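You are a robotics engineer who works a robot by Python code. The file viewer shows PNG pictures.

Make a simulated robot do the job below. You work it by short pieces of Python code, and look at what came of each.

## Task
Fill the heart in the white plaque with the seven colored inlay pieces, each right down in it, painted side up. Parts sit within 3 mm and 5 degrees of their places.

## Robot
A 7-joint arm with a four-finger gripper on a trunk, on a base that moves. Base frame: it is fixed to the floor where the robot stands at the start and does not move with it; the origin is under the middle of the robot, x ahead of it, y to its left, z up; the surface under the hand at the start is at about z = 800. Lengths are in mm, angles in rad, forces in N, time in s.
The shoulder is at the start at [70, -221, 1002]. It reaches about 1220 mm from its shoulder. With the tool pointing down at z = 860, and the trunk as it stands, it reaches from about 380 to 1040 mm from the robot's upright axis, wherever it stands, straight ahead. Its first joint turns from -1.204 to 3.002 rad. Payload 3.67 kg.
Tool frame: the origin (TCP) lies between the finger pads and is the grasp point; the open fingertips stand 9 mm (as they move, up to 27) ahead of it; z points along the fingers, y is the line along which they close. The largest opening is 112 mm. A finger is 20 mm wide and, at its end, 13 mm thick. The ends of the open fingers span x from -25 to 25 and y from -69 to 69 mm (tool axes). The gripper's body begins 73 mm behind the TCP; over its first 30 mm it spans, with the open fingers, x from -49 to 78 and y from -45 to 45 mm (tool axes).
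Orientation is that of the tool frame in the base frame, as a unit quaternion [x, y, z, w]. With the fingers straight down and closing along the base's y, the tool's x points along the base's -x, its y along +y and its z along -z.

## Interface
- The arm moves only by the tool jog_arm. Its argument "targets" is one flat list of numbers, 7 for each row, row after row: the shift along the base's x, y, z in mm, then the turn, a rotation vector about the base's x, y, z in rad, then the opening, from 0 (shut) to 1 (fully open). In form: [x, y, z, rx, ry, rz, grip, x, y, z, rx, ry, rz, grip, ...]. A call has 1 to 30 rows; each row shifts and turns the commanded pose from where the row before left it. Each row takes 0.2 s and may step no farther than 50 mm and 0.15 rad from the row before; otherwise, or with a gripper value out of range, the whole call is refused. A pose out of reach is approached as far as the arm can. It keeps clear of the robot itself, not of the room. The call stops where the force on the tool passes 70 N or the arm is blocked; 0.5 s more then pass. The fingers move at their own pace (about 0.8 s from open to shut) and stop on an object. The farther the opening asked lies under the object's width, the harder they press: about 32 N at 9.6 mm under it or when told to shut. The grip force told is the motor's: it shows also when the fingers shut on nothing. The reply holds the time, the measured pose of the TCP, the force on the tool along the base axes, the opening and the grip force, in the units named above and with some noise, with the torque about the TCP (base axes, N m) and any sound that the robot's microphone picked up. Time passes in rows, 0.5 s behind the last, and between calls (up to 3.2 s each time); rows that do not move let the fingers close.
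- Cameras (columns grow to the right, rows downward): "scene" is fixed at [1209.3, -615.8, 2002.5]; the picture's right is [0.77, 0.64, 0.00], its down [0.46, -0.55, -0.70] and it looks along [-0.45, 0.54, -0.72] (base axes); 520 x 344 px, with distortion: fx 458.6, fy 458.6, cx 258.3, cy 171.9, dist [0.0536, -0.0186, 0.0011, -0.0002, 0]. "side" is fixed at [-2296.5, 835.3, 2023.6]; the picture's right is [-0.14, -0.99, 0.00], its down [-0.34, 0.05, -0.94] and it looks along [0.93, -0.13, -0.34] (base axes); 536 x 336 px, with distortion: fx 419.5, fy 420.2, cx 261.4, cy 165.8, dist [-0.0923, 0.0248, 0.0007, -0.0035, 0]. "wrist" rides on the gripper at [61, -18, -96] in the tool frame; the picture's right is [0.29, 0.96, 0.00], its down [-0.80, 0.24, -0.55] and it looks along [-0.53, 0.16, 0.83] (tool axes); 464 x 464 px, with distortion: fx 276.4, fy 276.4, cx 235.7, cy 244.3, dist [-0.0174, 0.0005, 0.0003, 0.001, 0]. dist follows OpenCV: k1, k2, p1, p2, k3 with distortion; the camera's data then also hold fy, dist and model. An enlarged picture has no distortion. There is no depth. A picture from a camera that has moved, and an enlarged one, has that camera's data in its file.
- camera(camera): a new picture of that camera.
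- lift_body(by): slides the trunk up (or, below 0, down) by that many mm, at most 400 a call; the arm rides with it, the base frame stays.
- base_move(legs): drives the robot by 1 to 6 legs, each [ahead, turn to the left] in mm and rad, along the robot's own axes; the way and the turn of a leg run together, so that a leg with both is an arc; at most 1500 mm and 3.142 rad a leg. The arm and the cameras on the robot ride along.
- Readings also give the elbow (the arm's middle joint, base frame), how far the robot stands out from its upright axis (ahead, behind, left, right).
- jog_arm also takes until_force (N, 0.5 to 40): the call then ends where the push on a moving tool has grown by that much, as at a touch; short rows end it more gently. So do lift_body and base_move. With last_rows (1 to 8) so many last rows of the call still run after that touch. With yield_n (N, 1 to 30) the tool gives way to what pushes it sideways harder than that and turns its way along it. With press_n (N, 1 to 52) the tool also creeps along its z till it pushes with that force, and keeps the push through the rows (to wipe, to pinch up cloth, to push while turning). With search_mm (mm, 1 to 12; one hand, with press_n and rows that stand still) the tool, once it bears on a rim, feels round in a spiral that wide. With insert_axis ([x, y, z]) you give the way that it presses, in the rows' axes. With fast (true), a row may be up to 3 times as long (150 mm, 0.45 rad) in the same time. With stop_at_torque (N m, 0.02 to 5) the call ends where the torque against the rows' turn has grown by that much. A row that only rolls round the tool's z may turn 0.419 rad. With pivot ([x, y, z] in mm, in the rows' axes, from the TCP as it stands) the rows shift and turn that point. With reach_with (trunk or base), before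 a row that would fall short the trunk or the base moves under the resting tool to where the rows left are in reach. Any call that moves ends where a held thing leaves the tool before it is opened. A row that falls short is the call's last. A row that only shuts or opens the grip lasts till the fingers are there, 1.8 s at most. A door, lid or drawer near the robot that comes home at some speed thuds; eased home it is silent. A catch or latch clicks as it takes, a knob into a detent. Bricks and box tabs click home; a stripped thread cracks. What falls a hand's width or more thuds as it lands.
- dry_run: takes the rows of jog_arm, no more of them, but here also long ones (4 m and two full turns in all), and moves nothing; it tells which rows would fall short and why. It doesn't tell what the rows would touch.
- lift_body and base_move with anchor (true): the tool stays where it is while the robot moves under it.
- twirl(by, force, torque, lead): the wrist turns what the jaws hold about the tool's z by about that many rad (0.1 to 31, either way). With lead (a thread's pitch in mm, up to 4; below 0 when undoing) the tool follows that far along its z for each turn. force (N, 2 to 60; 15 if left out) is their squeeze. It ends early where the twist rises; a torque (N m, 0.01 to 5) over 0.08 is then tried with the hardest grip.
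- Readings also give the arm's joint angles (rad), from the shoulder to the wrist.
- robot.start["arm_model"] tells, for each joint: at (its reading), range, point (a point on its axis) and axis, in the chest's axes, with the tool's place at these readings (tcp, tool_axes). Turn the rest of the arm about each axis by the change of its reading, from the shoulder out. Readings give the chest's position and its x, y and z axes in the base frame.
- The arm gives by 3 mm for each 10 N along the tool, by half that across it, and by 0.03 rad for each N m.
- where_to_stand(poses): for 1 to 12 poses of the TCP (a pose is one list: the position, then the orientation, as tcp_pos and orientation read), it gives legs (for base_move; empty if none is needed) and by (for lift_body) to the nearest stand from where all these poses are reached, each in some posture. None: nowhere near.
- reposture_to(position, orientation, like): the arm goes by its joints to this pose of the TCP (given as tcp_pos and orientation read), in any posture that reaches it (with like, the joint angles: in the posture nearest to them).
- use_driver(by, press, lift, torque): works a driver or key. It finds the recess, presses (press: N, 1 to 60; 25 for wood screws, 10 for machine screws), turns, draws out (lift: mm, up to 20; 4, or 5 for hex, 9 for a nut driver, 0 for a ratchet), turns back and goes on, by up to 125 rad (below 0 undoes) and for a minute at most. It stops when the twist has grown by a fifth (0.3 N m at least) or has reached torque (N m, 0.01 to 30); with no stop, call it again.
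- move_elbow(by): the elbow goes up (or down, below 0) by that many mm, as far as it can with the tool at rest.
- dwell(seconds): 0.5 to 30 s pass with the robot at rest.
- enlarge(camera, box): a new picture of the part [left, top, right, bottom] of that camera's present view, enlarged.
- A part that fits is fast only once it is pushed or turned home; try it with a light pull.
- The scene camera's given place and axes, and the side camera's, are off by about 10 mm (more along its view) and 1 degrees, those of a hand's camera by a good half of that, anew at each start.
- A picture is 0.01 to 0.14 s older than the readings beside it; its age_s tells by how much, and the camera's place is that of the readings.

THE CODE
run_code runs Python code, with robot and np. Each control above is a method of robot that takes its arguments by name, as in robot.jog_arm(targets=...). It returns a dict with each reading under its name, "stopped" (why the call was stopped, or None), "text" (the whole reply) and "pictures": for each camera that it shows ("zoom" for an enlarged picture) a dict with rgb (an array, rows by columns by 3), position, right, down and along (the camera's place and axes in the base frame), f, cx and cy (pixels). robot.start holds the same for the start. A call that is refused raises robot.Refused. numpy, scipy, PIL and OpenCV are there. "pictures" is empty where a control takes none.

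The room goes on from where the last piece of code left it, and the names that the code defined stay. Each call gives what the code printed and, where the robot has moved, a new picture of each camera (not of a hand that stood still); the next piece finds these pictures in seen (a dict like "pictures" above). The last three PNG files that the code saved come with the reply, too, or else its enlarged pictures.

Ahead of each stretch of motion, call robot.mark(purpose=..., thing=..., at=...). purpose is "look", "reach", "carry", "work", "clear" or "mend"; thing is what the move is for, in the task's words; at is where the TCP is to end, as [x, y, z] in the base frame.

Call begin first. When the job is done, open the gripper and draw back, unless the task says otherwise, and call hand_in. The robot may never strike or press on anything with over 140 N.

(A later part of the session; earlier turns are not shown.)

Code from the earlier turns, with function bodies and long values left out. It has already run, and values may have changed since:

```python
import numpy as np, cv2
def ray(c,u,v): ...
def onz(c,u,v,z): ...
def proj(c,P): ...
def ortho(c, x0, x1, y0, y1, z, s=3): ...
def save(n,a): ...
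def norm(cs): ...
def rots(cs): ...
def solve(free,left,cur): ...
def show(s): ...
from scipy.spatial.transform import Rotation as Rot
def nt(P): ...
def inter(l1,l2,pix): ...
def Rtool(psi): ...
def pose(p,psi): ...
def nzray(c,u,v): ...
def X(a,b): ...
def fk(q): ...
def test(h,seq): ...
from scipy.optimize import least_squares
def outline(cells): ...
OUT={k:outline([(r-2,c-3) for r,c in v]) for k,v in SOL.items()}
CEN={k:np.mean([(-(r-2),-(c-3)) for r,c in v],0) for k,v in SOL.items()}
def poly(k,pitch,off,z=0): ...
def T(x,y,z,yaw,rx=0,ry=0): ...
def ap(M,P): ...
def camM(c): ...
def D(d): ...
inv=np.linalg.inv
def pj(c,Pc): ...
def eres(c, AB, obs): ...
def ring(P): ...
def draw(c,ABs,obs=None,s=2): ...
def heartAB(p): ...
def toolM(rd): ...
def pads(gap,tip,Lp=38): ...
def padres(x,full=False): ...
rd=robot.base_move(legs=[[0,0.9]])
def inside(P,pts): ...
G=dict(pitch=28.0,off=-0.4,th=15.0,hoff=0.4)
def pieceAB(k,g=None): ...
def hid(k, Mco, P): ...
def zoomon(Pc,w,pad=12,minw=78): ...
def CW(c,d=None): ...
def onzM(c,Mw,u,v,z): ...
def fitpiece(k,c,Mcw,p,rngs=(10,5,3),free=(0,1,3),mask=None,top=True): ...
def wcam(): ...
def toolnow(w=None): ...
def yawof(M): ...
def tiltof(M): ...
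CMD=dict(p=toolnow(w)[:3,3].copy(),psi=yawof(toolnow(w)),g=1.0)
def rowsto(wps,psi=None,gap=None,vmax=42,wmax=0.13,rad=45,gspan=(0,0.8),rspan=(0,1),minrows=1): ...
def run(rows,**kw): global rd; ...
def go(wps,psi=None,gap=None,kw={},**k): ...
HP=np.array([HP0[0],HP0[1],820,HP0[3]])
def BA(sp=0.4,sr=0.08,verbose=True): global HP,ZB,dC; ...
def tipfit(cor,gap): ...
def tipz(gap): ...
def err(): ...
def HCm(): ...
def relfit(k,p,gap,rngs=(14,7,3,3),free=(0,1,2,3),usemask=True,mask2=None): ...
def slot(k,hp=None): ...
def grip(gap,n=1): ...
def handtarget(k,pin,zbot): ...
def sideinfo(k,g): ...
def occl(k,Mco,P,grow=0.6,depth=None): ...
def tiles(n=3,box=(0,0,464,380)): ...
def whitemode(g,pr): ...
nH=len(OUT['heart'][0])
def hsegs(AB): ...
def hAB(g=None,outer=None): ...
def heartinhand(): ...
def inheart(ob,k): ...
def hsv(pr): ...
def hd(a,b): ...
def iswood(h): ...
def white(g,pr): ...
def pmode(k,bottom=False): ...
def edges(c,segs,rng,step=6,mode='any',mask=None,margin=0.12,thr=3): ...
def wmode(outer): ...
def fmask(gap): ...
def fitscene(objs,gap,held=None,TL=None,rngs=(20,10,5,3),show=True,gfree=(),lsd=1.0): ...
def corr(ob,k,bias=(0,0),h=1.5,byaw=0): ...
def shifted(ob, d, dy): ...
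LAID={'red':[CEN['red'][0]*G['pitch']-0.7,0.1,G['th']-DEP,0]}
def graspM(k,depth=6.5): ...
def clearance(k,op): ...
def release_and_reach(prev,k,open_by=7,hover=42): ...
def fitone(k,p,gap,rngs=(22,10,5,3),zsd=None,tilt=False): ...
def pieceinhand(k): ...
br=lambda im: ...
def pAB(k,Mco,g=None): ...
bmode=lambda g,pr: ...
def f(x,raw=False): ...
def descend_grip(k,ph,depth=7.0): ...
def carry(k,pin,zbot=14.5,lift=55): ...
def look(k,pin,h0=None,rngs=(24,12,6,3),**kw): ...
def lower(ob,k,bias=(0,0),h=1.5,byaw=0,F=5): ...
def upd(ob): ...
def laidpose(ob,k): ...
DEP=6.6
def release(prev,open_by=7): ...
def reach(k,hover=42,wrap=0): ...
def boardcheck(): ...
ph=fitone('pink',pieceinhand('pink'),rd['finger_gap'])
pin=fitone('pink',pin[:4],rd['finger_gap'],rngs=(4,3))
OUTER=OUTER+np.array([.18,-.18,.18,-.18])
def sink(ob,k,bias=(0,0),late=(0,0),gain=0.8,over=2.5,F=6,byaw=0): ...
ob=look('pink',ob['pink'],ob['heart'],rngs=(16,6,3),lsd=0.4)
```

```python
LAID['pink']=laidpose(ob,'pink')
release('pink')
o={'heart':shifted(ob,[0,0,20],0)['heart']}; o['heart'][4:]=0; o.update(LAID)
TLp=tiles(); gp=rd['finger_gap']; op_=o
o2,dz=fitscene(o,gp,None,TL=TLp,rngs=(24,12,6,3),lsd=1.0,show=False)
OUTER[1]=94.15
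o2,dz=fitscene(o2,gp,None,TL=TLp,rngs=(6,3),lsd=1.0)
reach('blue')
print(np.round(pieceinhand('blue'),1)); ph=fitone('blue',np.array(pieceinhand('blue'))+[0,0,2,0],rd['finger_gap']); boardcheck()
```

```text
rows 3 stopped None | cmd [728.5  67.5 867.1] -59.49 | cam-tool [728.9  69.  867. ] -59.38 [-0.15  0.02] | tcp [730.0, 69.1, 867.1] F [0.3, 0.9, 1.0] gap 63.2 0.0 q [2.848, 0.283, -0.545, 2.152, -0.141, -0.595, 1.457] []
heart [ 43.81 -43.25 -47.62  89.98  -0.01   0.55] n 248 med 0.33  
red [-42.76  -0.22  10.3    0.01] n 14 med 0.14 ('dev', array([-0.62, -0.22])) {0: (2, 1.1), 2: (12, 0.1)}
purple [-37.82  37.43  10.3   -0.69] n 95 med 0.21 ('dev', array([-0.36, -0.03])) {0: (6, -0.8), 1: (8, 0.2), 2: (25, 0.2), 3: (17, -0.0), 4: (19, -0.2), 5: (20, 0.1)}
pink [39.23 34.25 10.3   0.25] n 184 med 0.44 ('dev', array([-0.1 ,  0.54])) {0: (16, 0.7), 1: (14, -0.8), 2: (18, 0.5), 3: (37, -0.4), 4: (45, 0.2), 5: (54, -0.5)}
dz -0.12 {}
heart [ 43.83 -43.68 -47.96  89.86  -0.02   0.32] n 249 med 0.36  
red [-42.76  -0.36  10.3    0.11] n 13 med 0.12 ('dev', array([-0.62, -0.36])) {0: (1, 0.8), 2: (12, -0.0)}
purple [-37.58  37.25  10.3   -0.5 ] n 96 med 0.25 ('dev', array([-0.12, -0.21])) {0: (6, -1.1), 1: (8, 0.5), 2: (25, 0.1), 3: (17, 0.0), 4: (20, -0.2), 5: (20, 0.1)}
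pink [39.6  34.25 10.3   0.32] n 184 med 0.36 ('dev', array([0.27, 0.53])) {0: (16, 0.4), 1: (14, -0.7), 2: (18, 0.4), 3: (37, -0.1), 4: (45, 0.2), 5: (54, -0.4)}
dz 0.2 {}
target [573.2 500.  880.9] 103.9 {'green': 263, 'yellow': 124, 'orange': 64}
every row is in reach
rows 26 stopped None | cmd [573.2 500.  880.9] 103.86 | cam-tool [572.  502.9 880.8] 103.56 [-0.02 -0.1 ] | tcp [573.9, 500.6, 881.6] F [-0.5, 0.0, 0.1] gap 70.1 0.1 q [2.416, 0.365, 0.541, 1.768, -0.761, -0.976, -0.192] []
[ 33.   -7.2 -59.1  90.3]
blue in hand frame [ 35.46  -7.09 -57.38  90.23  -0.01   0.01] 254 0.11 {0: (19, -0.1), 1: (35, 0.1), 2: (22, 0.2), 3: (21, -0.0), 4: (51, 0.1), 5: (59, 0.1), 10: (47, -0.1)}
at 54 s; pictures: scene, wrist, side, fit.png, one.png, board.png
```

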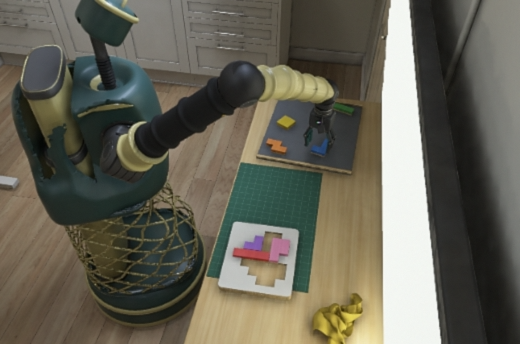

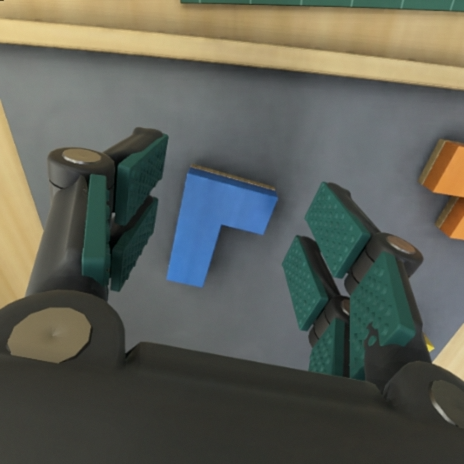

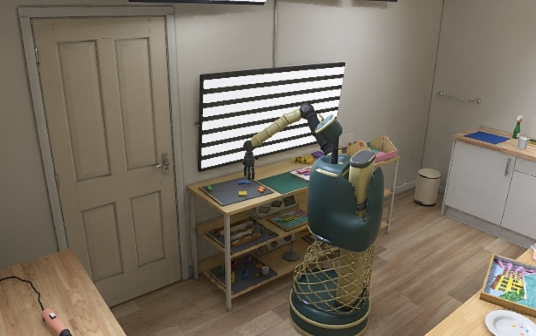

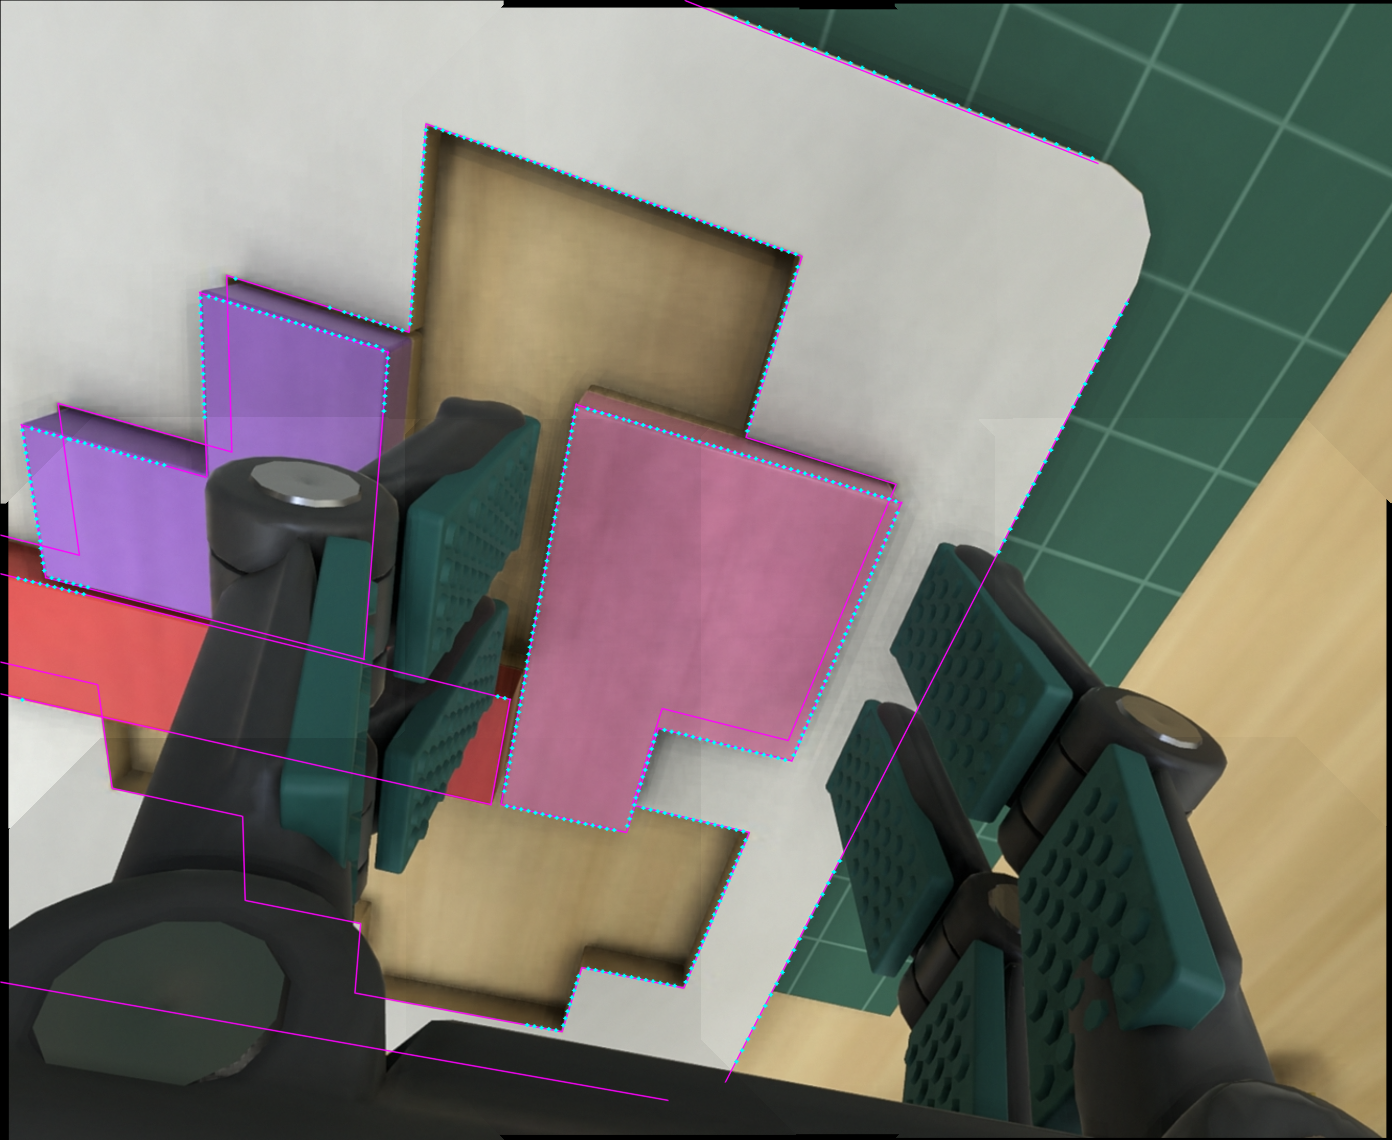

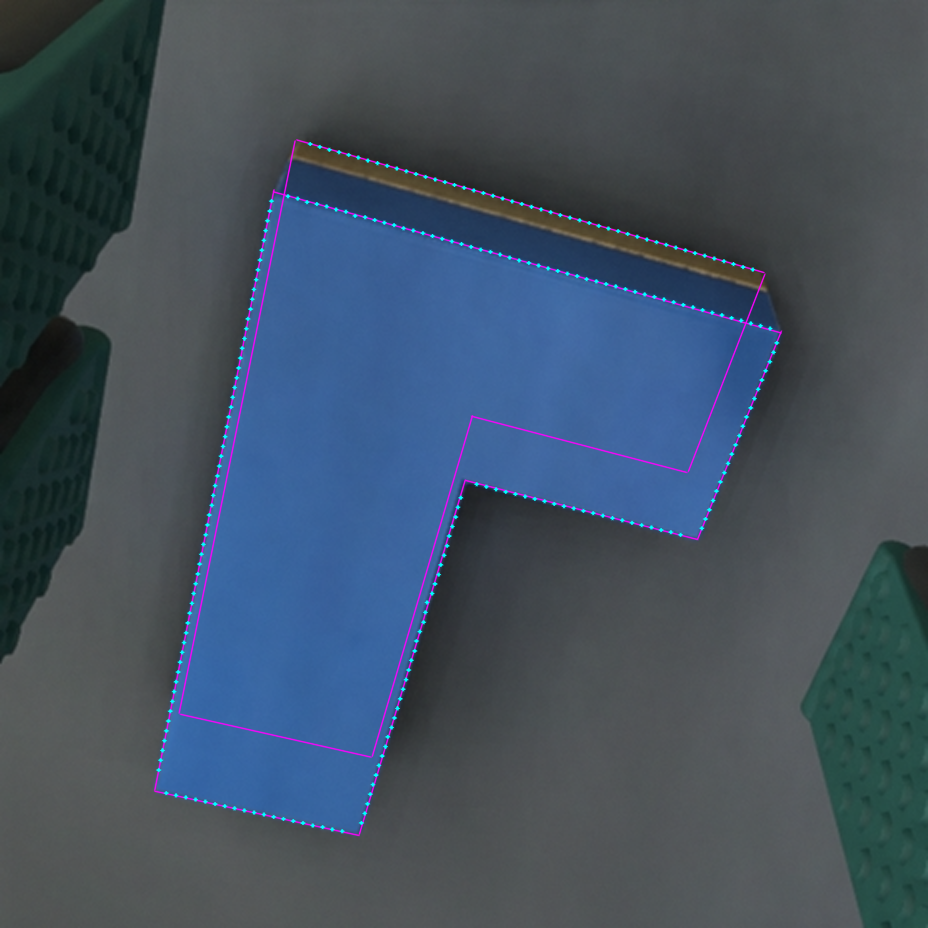

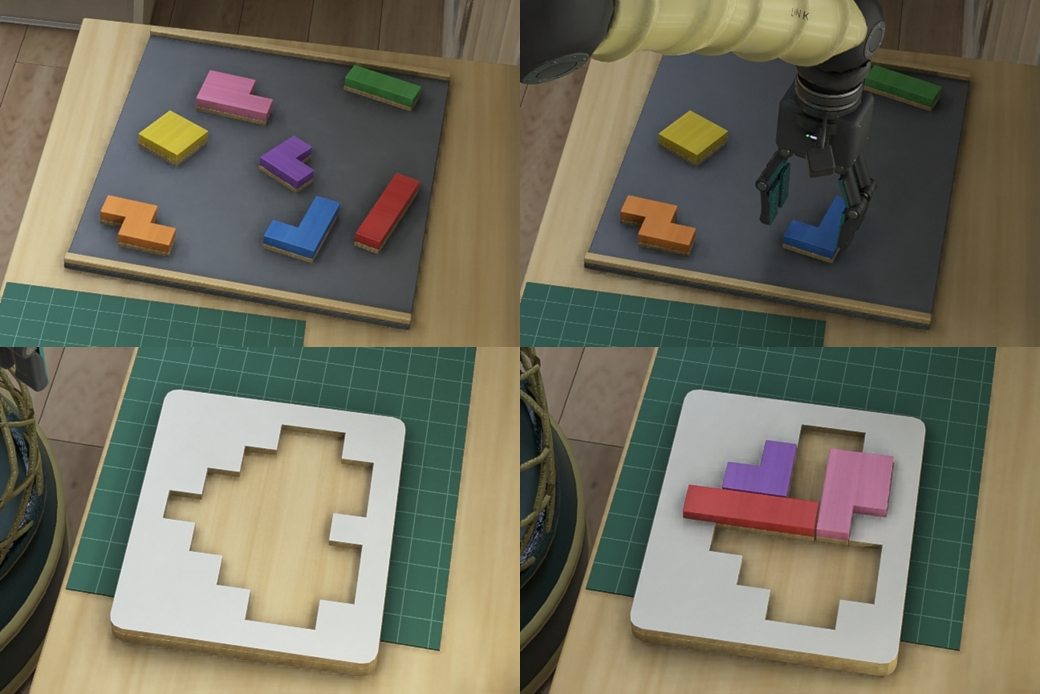

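```python
upd(o2); LAID['red'][1]=-0.6; LAID['red'][3]=0
OUTER=np.array([-122.6,94.2,-122.6,122.7]); G.update(o0=0.,o1=0.,o2=0.,o3=0.)
def hAB(g=None,outer=None):
    g=g or G; A=ring(poly('heart',g['pitch'],g['hoff'])); a,b,c_,d=OUTER+1.5*np.array([g['o0'],g['o1'],g['o2'],g['o3']]); m=14
    return np.concatenate([A,np.array([[[a,c_+m,0],[a,d-m,0]],[[b,d-m,0],[b,c_+m,0]],[[b-m,c_,0],[a+m,c_,0]],[[a+m,d,0],[b-m,d,0]]],float)])
OF=('o0','o1','o2','o3')
def look(k,pin,h0=None,rngs=(24,12,6,3),**kw):
    o={'heart':heartinhand() if h0 is None else np.r_[h0[:4],0,0],k:[*pin[:4],0,0]}; o.update(LAID)
    ob,dz=fitscene(o,rd['finger_gap'],k,rngs=rngs,gfree=OF,**kw); inheart(ob,k); return ob
pin=descend_grip('blue',ph,7.0)
pin=fitone('blue',pin[:4],rd['finger_gap'],rngs=(4,3))
if abs(rd['finger_gap']-55.5)<2.5 and abs(pin[2]+17)<2.5:
    carry('blue',pin); ob=look('blue',pin,lsd=0.5)
```

```text
move [ -0.32  -0.74 -40.64] 0.23
rows 5 stopped None | cmd [572.9 499.3 840.3] 104.09 | cam-tool [571.3 500.8 840. ] 104.0 [ 0.12 -0.05] | tcp [573.9, 499.7, 838.6] F [-0.8, -0.8, 0.6] gap 55.0 29.5 q [2.375, 0.349, 0.517, 1.785, -0.785, -0.909, -0.183] []
blue in hand frame [ 36.7   -7.89 -15.65  89.68  -0.34  -0.12] 204 0.24 {0: (4, -0.4), 1: (35, 0.3), 2: (25, 1.1), 3: (22, -0.2), 4: (58, 0.1), 5: (8, -0.6), 10: (52, 0.1)}
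blue in hand frame [ 36.69  -7.95 -15.66  89.82  -0.02  -0.04] 201 0.26 {0: (4, -0.2), 1: (34, 0.4), 2: (25, 0.9), 3: (21, -0.3), 4: (58, 0.2), 5: (7, -1.2), 10: (52, 0.0)}
every row is in reach
rows 28 stopped None | cmd [676.1 102.4 865.9] -59.45 | cam-tool [674.8 104.3 865.5] -59.5 [0.01 0.13] | tcp [676.5, 103.1, 866.2] F [-0.6, -0.4, 0.2] gap 55.0 29.8 q [2.857, 0.216, -0.464, 2.243, -0.113, -0.552, 1.531] []
heart [101.4  -15.6  -46.41  89.86  -0.09   0.17] n 140 med 0.06  
blue [ 36.67  -7.83 -15.6   89.75  -0.03   0.14] n 164 med 0.33  {0: (4, -0.1), 1: (28, -0.0), 2: (20, 0.3), 3: (17, -0.3), 4: (46, -0.7), 5: (7, -0.6), 10: (42, 0.3)}
red [-42.74  -0.55  10.3    0.05] n 3 med 0.13 ('dev', array([-0.6 , -0.55])) {0: (2, -0.1), 1: (1, 0.1)}
purple [-37.58  37.25  10.3   -0.5 ] n 0 med None ('dev', array([-0.12, -0.21])) {}
pink [39.59 34.17 10.3   0.17] n 39 med 0.1 ('dev', array([0.26, 0.45])) {0: (13, -0.1), 1: (9, -0.1), 2: (14, 0.1), 3: (3, 0.4)}
dz 0.01 {'o0': -0.0, 'o1': -0.0, 'o2': 0.0, 'o3': -0.12}
blue bottom centre in heart frame: dev [0.56 1.62] height 13.73 rot [-0.03 -0.06 -0.11]
at 61 s; pictures: scene, wrist, side, one.png, fit.png
```

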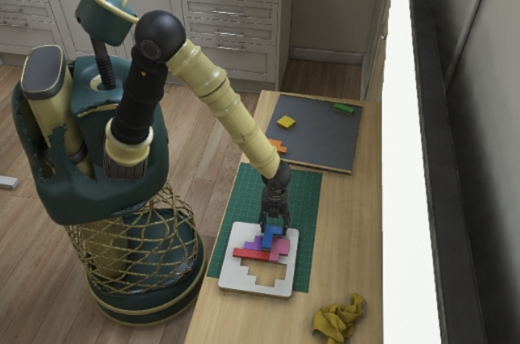

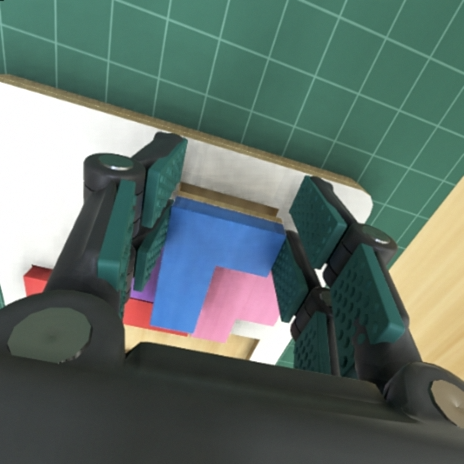

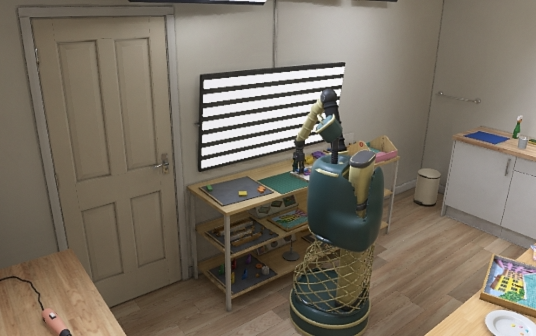

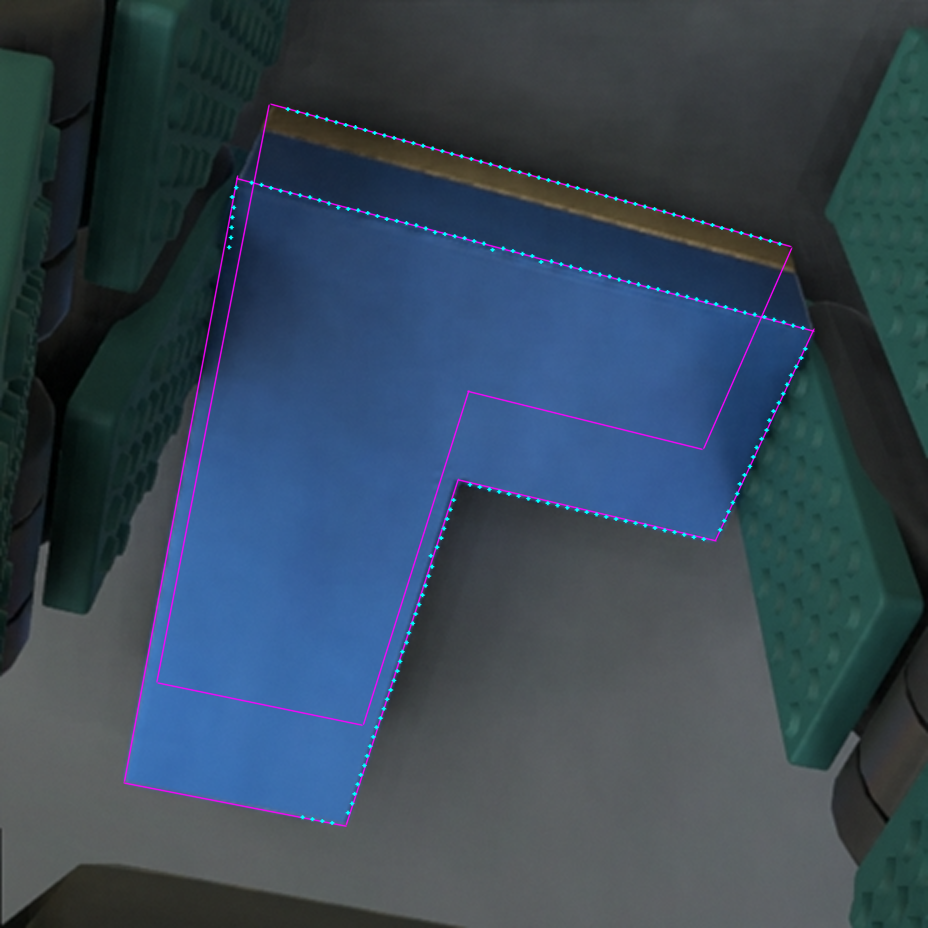

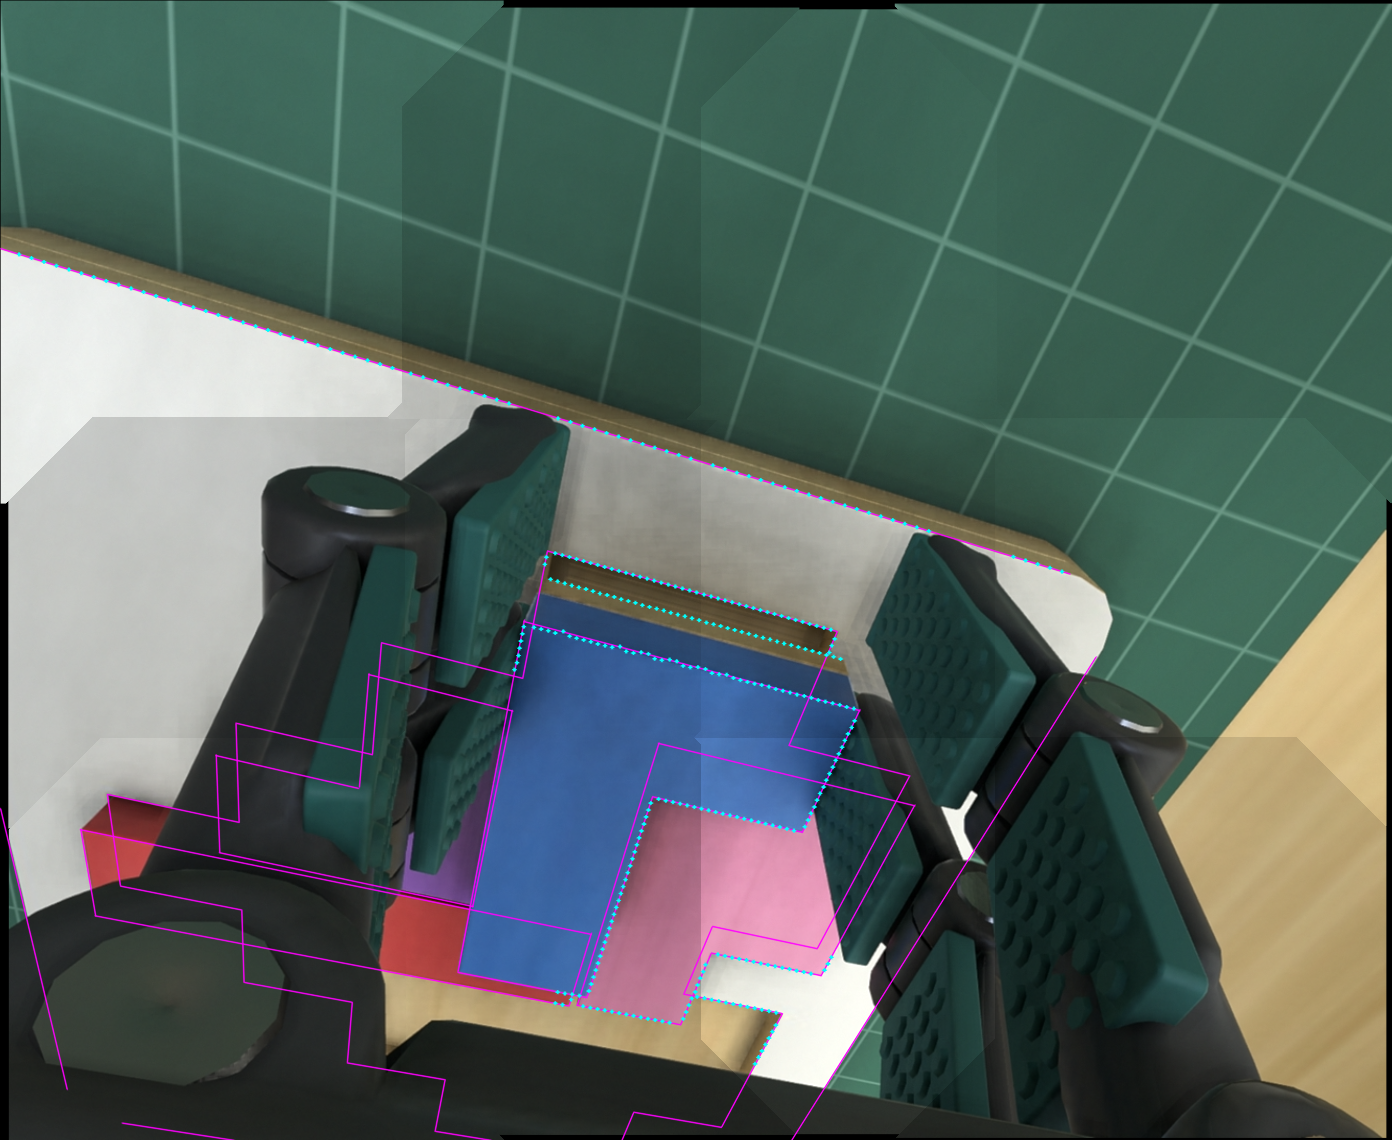

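```python
robot.mark(purpose='carry',thing='blue inlay piece',at=[676,101,846])
def nudge(ob,k,bias,h,byaw=0,gain=0.9):
    d,dy=corr(ob,k,bias,h,byaw); d[:2]*=gain; print('move',d.round(2),round(dy,2))
    run([[*(d*.6),0,0,np.radians(dy)*.6,CMD['g']],[*(d*.4),0,0,np.radians(dy)*.4,CMD['g']]],until_force=5); return shifted(ob,d,dy)
ob=nudge(ob,'blue',(0.15,0.6),12.0)
ob=look('blue',ob['blue'],ob['heart'],rngs=(14,6,3),lsd=0.4)
```

```text
blue bottom centre in heart frame: dev [0.56 1.62] height 13.73 rot [-0.03 -0.06 -0.11]
move [ 0.09 -1.   -1.73] 0.11
rows 2 stopped None | cmd [676.2 101.4 864.2] -59.34 | cam-tool [674.  102.3 863.8] -59.39 [-0.06  0.09] | tcp [676.5, 101.6, 863.5] F [-0.3, 0.2, -0.9] gap 55.0 29.2 q [2.855, 0.218, -0.468, 2.243, -0.115, -0.548, 1.529] []
heart [ 99.91 -15.03 -44.5   89.84  -0.07   0.11] n 153 med 0.06  
blue [ 36.65  -7.84 -15.55  89.76  -0.03   0.17] n 164 med 0.33  {0: (4, 0.0), 1: (28, 0.0), 2: (20, 0.2), 3: (17, -0.3), 4: (46, -1.0), 5: (7, -0.9), 10: (42, 0.3)}
red [-42.75  -0.57  10.3    0.03] n 2 med 0.2 ('dev', array([-0.6 , -0.57])) {0: (1, -0.3), 1: (1, 0.1)}
purple [-37.58  37.25  10.3   -0.5 ] n 0 med None ('dev', array([-0.12, -0.21])) {}
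pink [39.55 34.16 10.3   0.18] n 39 med 0.12 ('dev', array([0.21, 0.45])) {0: (13, -0.1), 1: (10, -0.1), 2: (14, 0.1), 3: (2, 0.5)}
dz 0.02 {'o0': -0.0, 'o1': 0.0, 'o2': 0.0, 'o3': -0.11}
blue bottom centre in heart frame: dev [-0.04  0.14] height 11.93 rot [ 0.06 -0.04 -0.08]
at 62 s; pictures: scene, wrist, side, fit.png
```

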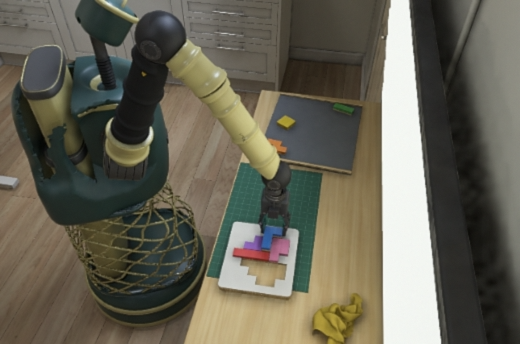

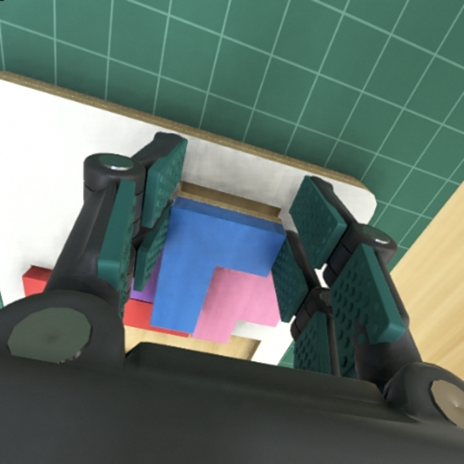

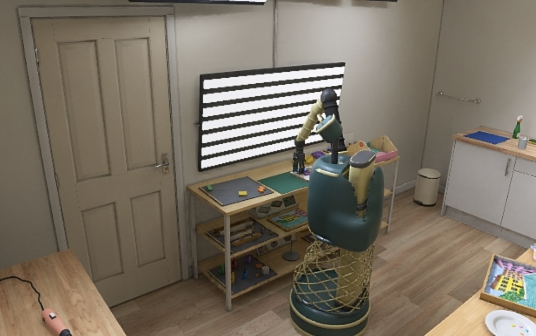

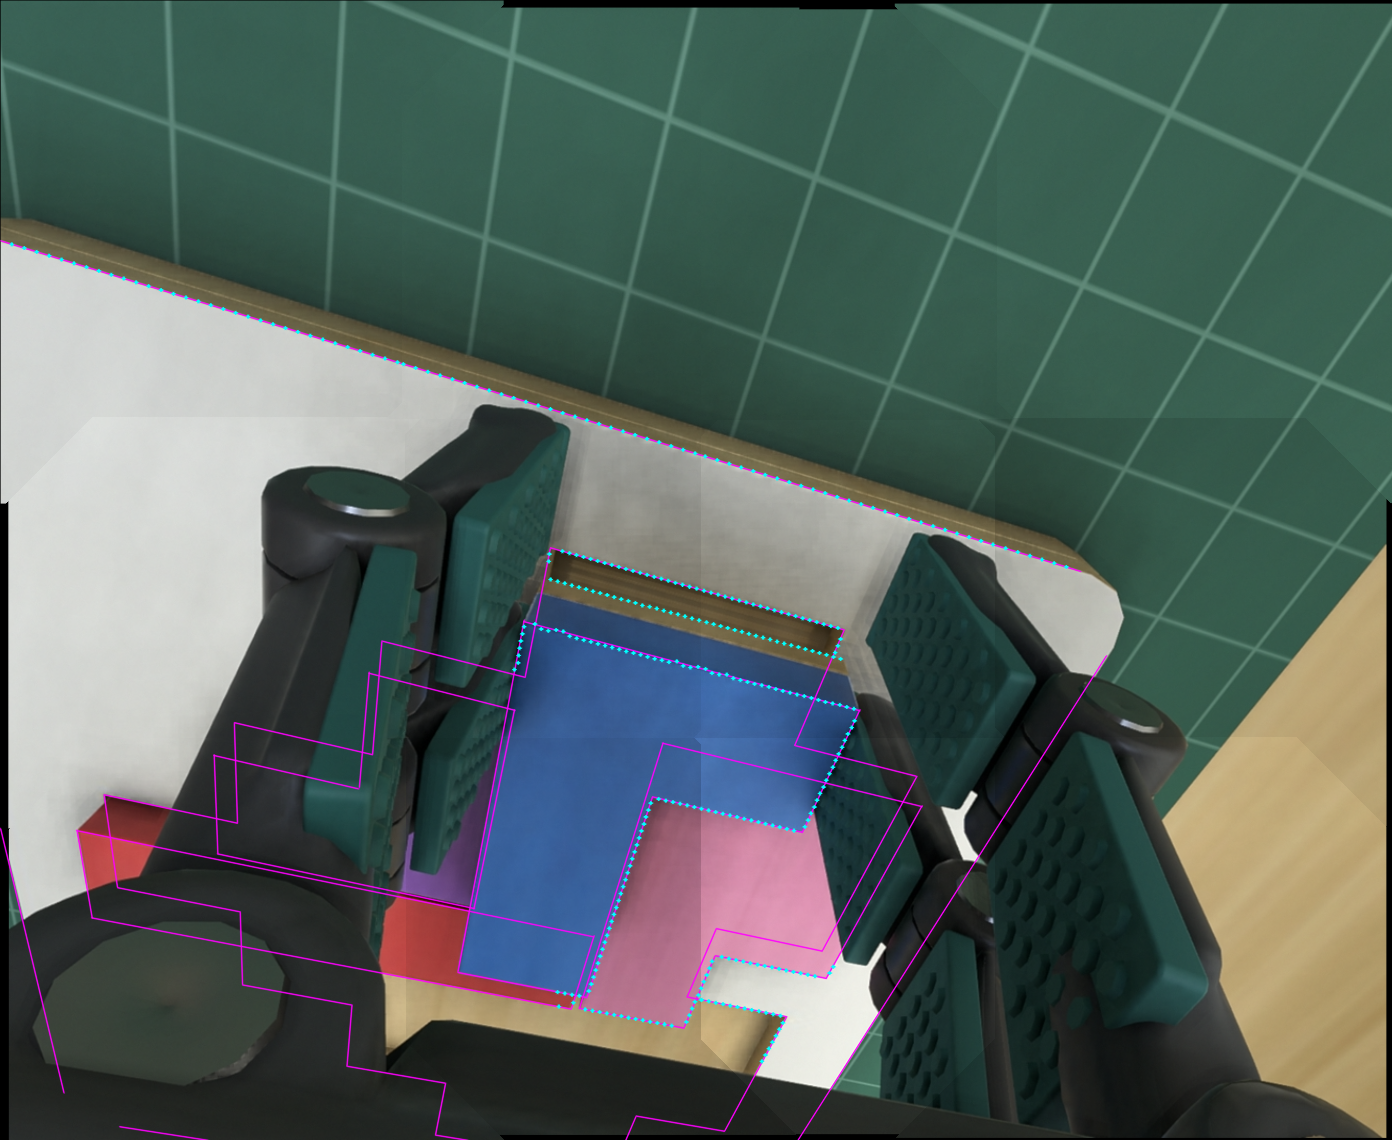

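```python
ob=sink(ob,'blue',(0.15,0.5),F=4,gain=0.9)
ob=look('blue',ob['blue'],ob['heart'],rngs=(20,10,5,3),lsd=0.4)
```

```text
blue bottom centre in heart frame: dev [-0.04  0.14] height 11.93 rot [ 0.06 -0.04 -0.08]
rows 10 stopped stopped in row 8: the force on the tool changed by as much as was asked; the commanded pose now lies on the row's line, as far along as the tool got | cmd [675.5 102.5 852.8] -59.47 | cam-tool [675.5 102.5 852.8] -59.47 [-0.14  0.05] | tcp [677.1, 101.8, 852.0] F [-0.3, -0.2, -1.2] gap 55.0 29.8 q [2.834, 0.225, -0.466, 2.244, -0.112, -0.524, 1.525] []
expected -18.5 went -11.0 [0.0, 0.0, 0.01]
heart [-7.33115687e+10 -4.27634432e+10  2.88527706e+11  3.18147469e+10  0.00000000e+00  0.00000000e+00] n 0 med None  
blue [ 36.64  -7.85 -15.54  89.76  -0.02   0.13] n 164 med 0.27  {0: (4, -0.0), 1: (28, 0.1), 2: (20, 0.2), 3: (17, -0.2), 4: (46, -0.5), 5: (7, -1.3), 10: (42, 0.2)}
red [-42.76  -0.6   10.3    0.  ] n 0 med None ('dev', array([-0.62, -0.6 ])) {}
purple [-37.58  37.25  10.3   -0.5 ] n 0 med None ('dev', array([-0.12, -0.21])) {}
pink [39.6  34.25 10.3   0.32] n 0 med None ('dev', array([0.27, 0.53])) {}
dz 0.0 {'o0': 0.0, 'o1': 0.0, 'o2': 0.0, 'o3': 0.0}
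blue bottom centre in heart frame: dev [7.35181913e+10 4.24071217e+10] height -288527722843.04 rot [ 0.09  0.12 89.48]
at 64 s; pictures: scene, wrist, side, fit.png
```

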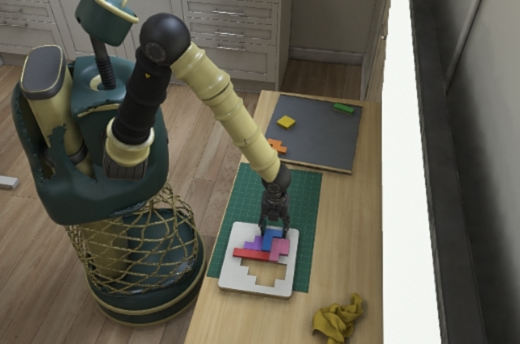

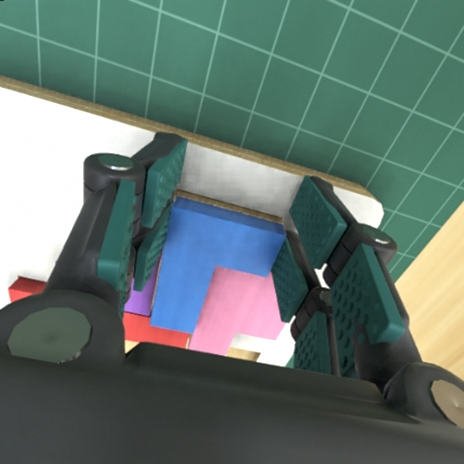

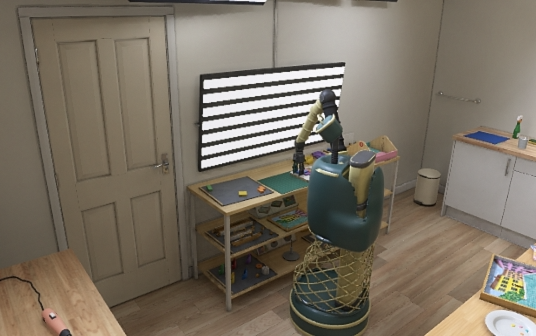

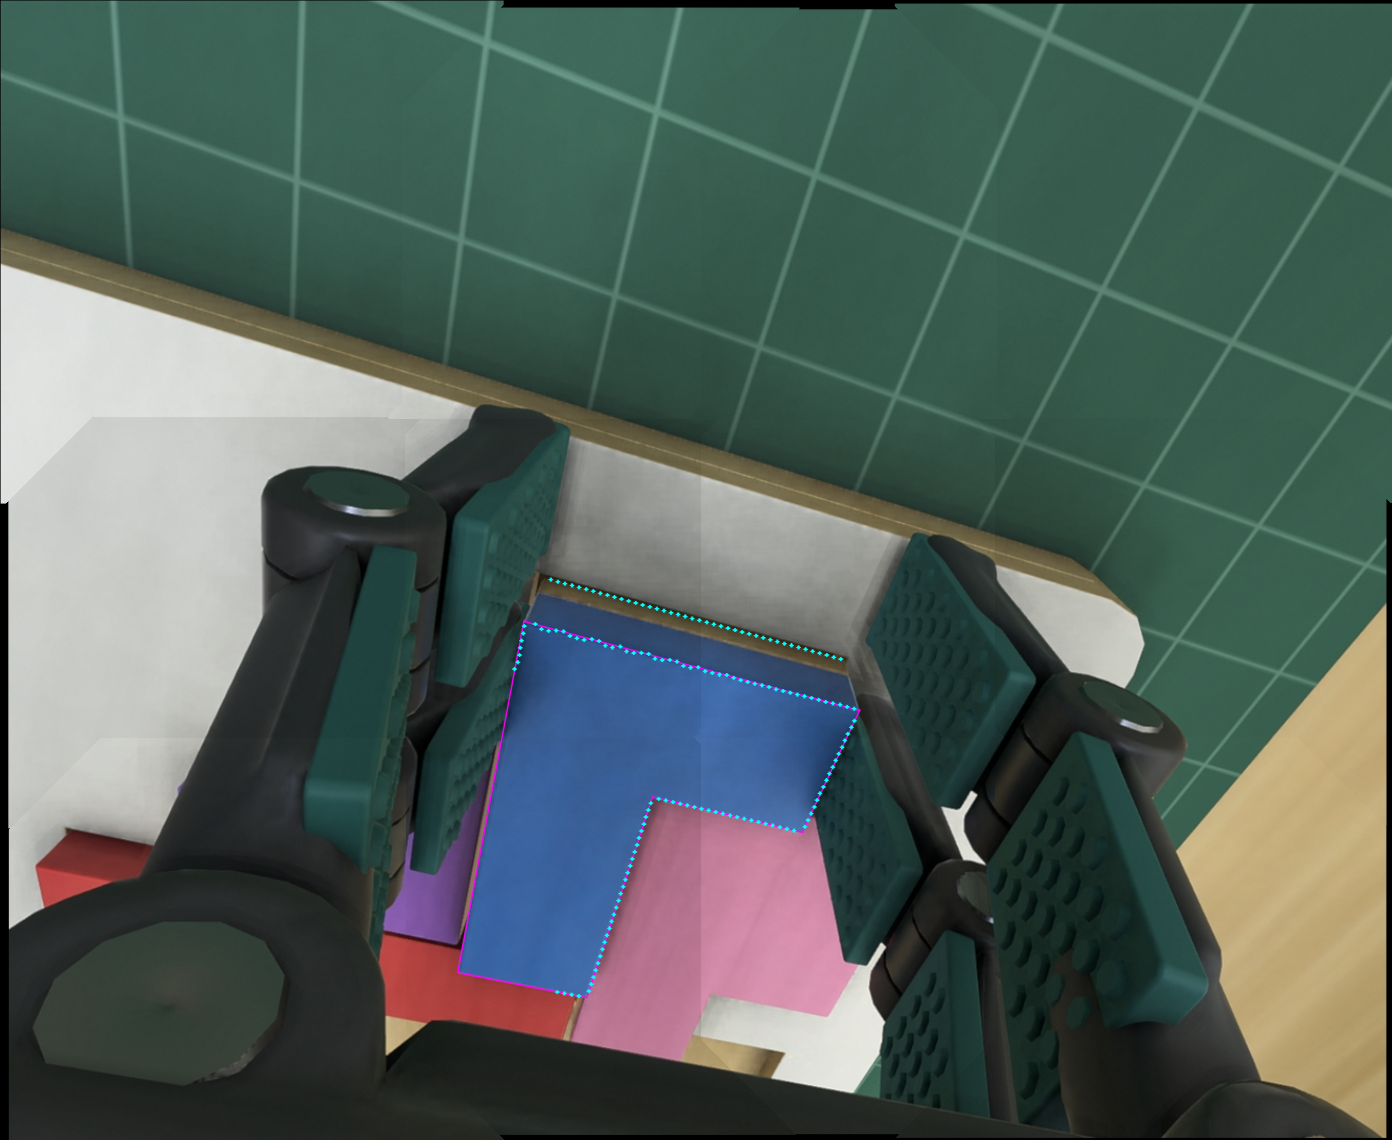

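```python
def fitscene(objs,gap,held=None,TL=None,rngs=(20,10,5,3),show=True,gfree=(),lsd=1.0,zfree=False):
    global LASTTL
    TL=TL or tiles(); LASTTL=TL; Mi=inv(HCm()); fm=fmask(gap); g=dict(G)
    names=list(objs); objs={k:np.array(v,float) for k,v in objs.items()}; laid=[k for k in names if k not in('heart',held)]
    init={k:v.copy() for k,v in objs.items()}; LF=[0,1,2,3] if zfree else [0,1,3]; nl=len(LF)
    def mats(ob,dz=0):
        H=Mi@T(*ob['heart']); Ms={'heart':H}
        for k in laid: q=ob[k]; Ms[k]=H@T(q[0],q[1],q[2]+dz,q[3])
        if held: Ms[held]=Mi@T(*ob[held])
        return Ms
    cen=np.array([[(232-t_['cx'])/t_['f'],(232-t_['cy'])/t_['f']] for t_ in TL]); dz=0
    for it,rng in enumerate(rngs):
        Ms=mats(objs,dz); O=[]
        for j,t_ in enumerate(TL):
            for k in names:
                def mk(P,k=k,j=j):
                    if np.argmin(np.abs(cen-P[:2]/P[2]).max(1))!=j or fm(P): return True
                    for k2 in names:
                        if k2=='heart': continue
                        if k2==k:
                            if ap(inv(Ms[k]),P)[2]<-3 and occl(k,Ms[k],P,-0.45): return True
                        elif occl(k2,Ms[k2],P,0.15+rng*0.05): return True
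                    return False
                if k=='heart':
                    S_=[(i,*s) for i,s in enumerate(ap(Ms[k],hAB(g)))]
                    o=np.concatenate([edges(t_,S_[:nH],rng,7,mode=wmode(False),mask=mk,thr=6),edges(t_,S_[nH:],rng,12,mode=wmode(True),mask=mk,thr=6)])
                else:
                    AB,h=pAB(k,Ms[k],g); nT=len(h)
                    o=edges(t_,[(i,*AB[i]) for i in range(nT) if h[i]<0.004 or (h[i]>0.12 and (rng<8 or k==held))],min(rng,7) if k==held else rng,7,mode=pmode(k),mask=mk)
                    if k==held: o=np.concatenate([o,edges(t_,[(nT+i,*AB[nT+i]) for i in range(nT) if h[i]>0.03],min(rng,5),7,mode=pmode(k,True),mask=lambda P:mk(P) or ap(inv(Ms['heart']),P)[2]<0)])
                if len(o): O.append((t_,k,o,j))
        def unpack(x):
            ob={k:v.copy() for k,v in objs.items()}; ob['heart']=x[:6]; n=7
            if held: ob[held]=x[n:n+6]; n+=6
            for k in laid: ob[k][LF]=x[n:n+nl]; n+=nl
            g2=dict(g); g2.update({a:x[n+i] for i,a in enumerate(gfree)})
            return ob,x[6],g2
        def f(x,raw=False):
            ob,dz,g2=unpack(x); Ms=mats(ob,dz); AB={k:(ap(Ms[k],hAB(g2)) if k=='heart' else pAB(k,Ms[k],g2)[0]) for k in names}; r=[]
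            for t_,k,o,j in O:
                e=eres(t_,AB[k],o)
                r.append(e if raw else np.sign(e)*np.sqrt(np.log1p((e/(0.25*rng))**2))*0.4)
            if raw: return r
            r.append((ob['heart']-init['heart'])/[3,3,2,0.8,0.25,0.25]); r.append([dz/0.3])
            if held: r+= [(ob[held][4:]-init[held][4:])/0.25,(ob[held][:4]-init[held][:4])/[2,2,0.5,2]]
            for k in laid: r.append(((ob[k]-init[k])/[lsd,lsd,3,lsd])[LF])
            r.append([(g2[a]-G[a])/0.3 for a in gfree])
            return np.concatenate(r)
        x0=np.r_[objs['heart'],dz,objs[held] if held else [],np.concatenate([objs[k][LF] for k in laid]) if laid else [],[g[a] for a in gfree]]
        r=least_squares(f,x0); objs,dz,g=unpack(r.x)
    raw=f(r.x,True); Ms=mats(objs,dz)
    for k in names:
        e=np.concatenate([a for a,o in zip(raw,O) if o[1]==k]+[[]]); ids=np.concatenate([o[2][:,0] for o in O if o[1]==k]+[[]])
        print(k,objs[k].round(2),'n',len(e),'med',np.median(abs(e)).round(2) if len(e) else None,('dev',(objs[k][:2]-CEN[k]*G['pitch']).round(2)) if k in laid else '',{int(i):(int((ids==i).sum()),round(float(np.median(e[ids==i])),1)) for i in np.unique(ids)})
    print('dz',round(dz,2),{a:round(float(g[a]),2) for a in gfree})
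    if show:
        c=robot.enlarge(camera='wrist',box=[0,0,464,464])['pictures']['zoom']; S=3
        big=np.zeros((380*S,464*S,3),np.uint8); U,V=np.meshgrid((np.arange(464*S)+.5)/S-.5,(np.arange(380*S)+.5)/S-.5); Xn=(U-c['cx'])/c['f']; Yn=(V-c['cy'])/c['f']
        idx=np.argmin(np.stack([np.maximum(abs(Xn-a),abs(Yn-b)) for a,b in cen]),0)
        for j,t_ in enumerate(TL):
            im=cv2.remap(t_['rgb'],(Xn*t_['f']+t_['cx']).astype(np.float32),(Yn*t_['f']+t_['cy']).astype(np.float32),cv2.INTER_LINEAR); big[idx==j]=im[idx==j]
        cb=dict(rgb=big,f=c['f']*S,cx=(c['cx']+.5)*S-.5,cy=(c['cy']+.5)*S-.5)
        pts=np.concatenate([np.c_[o[:,0],(o[:,1]-t_['cx'])/t_['f']*cb['f']+cb['cx'],(o[:,2]-t_['cy'])/t_['f']*cb['f']+cb['cy']] for t_,k,o,j in O])
        save('fit.png',draw(cb,[ap(Ms['heart'],hAB(g))]+[pAB(k,Ms[k],g)[0][:len(OUT[k][0])] for k in names if k!='heart'],pts,s=1))
    return objs,dz
ob=look('blue',ob['blue'],[100.3,-15.3,-33.3,89.85],rngs=(16,8,4,3),lsd=0.5)
a=robot.enlarge(camera='wrist',box=[160,170,238,248])['pictures']['zoom']; b=robot.enlarge(camera='wrist',box=[225,185,303,263])['pictures']['zoom']
save('zz.png',br(np.hstack([draw(a,[]),draw(b,[])])))
```

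```text
heart [100.39 -16.03 -33.54  89.84  -0.01  -0.  ] n 123 med 0.04  {9: (2, -0.3), 10: (12, 0.0), 16: (41, 0.0), 27: (68, 0.0)}
blue [ 36.64  -7.85 -15.55  89.75  -0.02   0.13] n 164 med 0.28  {0: (4, -0.0), 1: (28, 0.0), 2: (20, 0.2), 3: (17, -0.2), 4: (46, -0.5), 5: (7, -1.2), 10: (42, 0.2)}
red [-42.65  -0.6   10.3   -0.01] n 6 med 0.04 ('dev', array([-0.51, -0.6 ])) {1: (6, 0.0)}
purple [-37.58  37.25  10.3   -0.5 ] n 0 med None ('dev', array([-0.12, -0.21])) {}
pink [39.59 34.11 10.3   0.23] n 24 med 0.06 ('dev', array([0.25, 0.39])) {1: (9, 0.0), 2: (15, 0.0)}
dz 0.06 {'o0': -0.0, 'o1': -0.0, 'o2': 0.0, 'o3': -0.09}
blue bottom centre in heart frame: dev [0.98 0.6 ] height 1.09 rot [ 0.13  0.01 -0.09]
at 64 s; pictures: fit.png, zz.png
```

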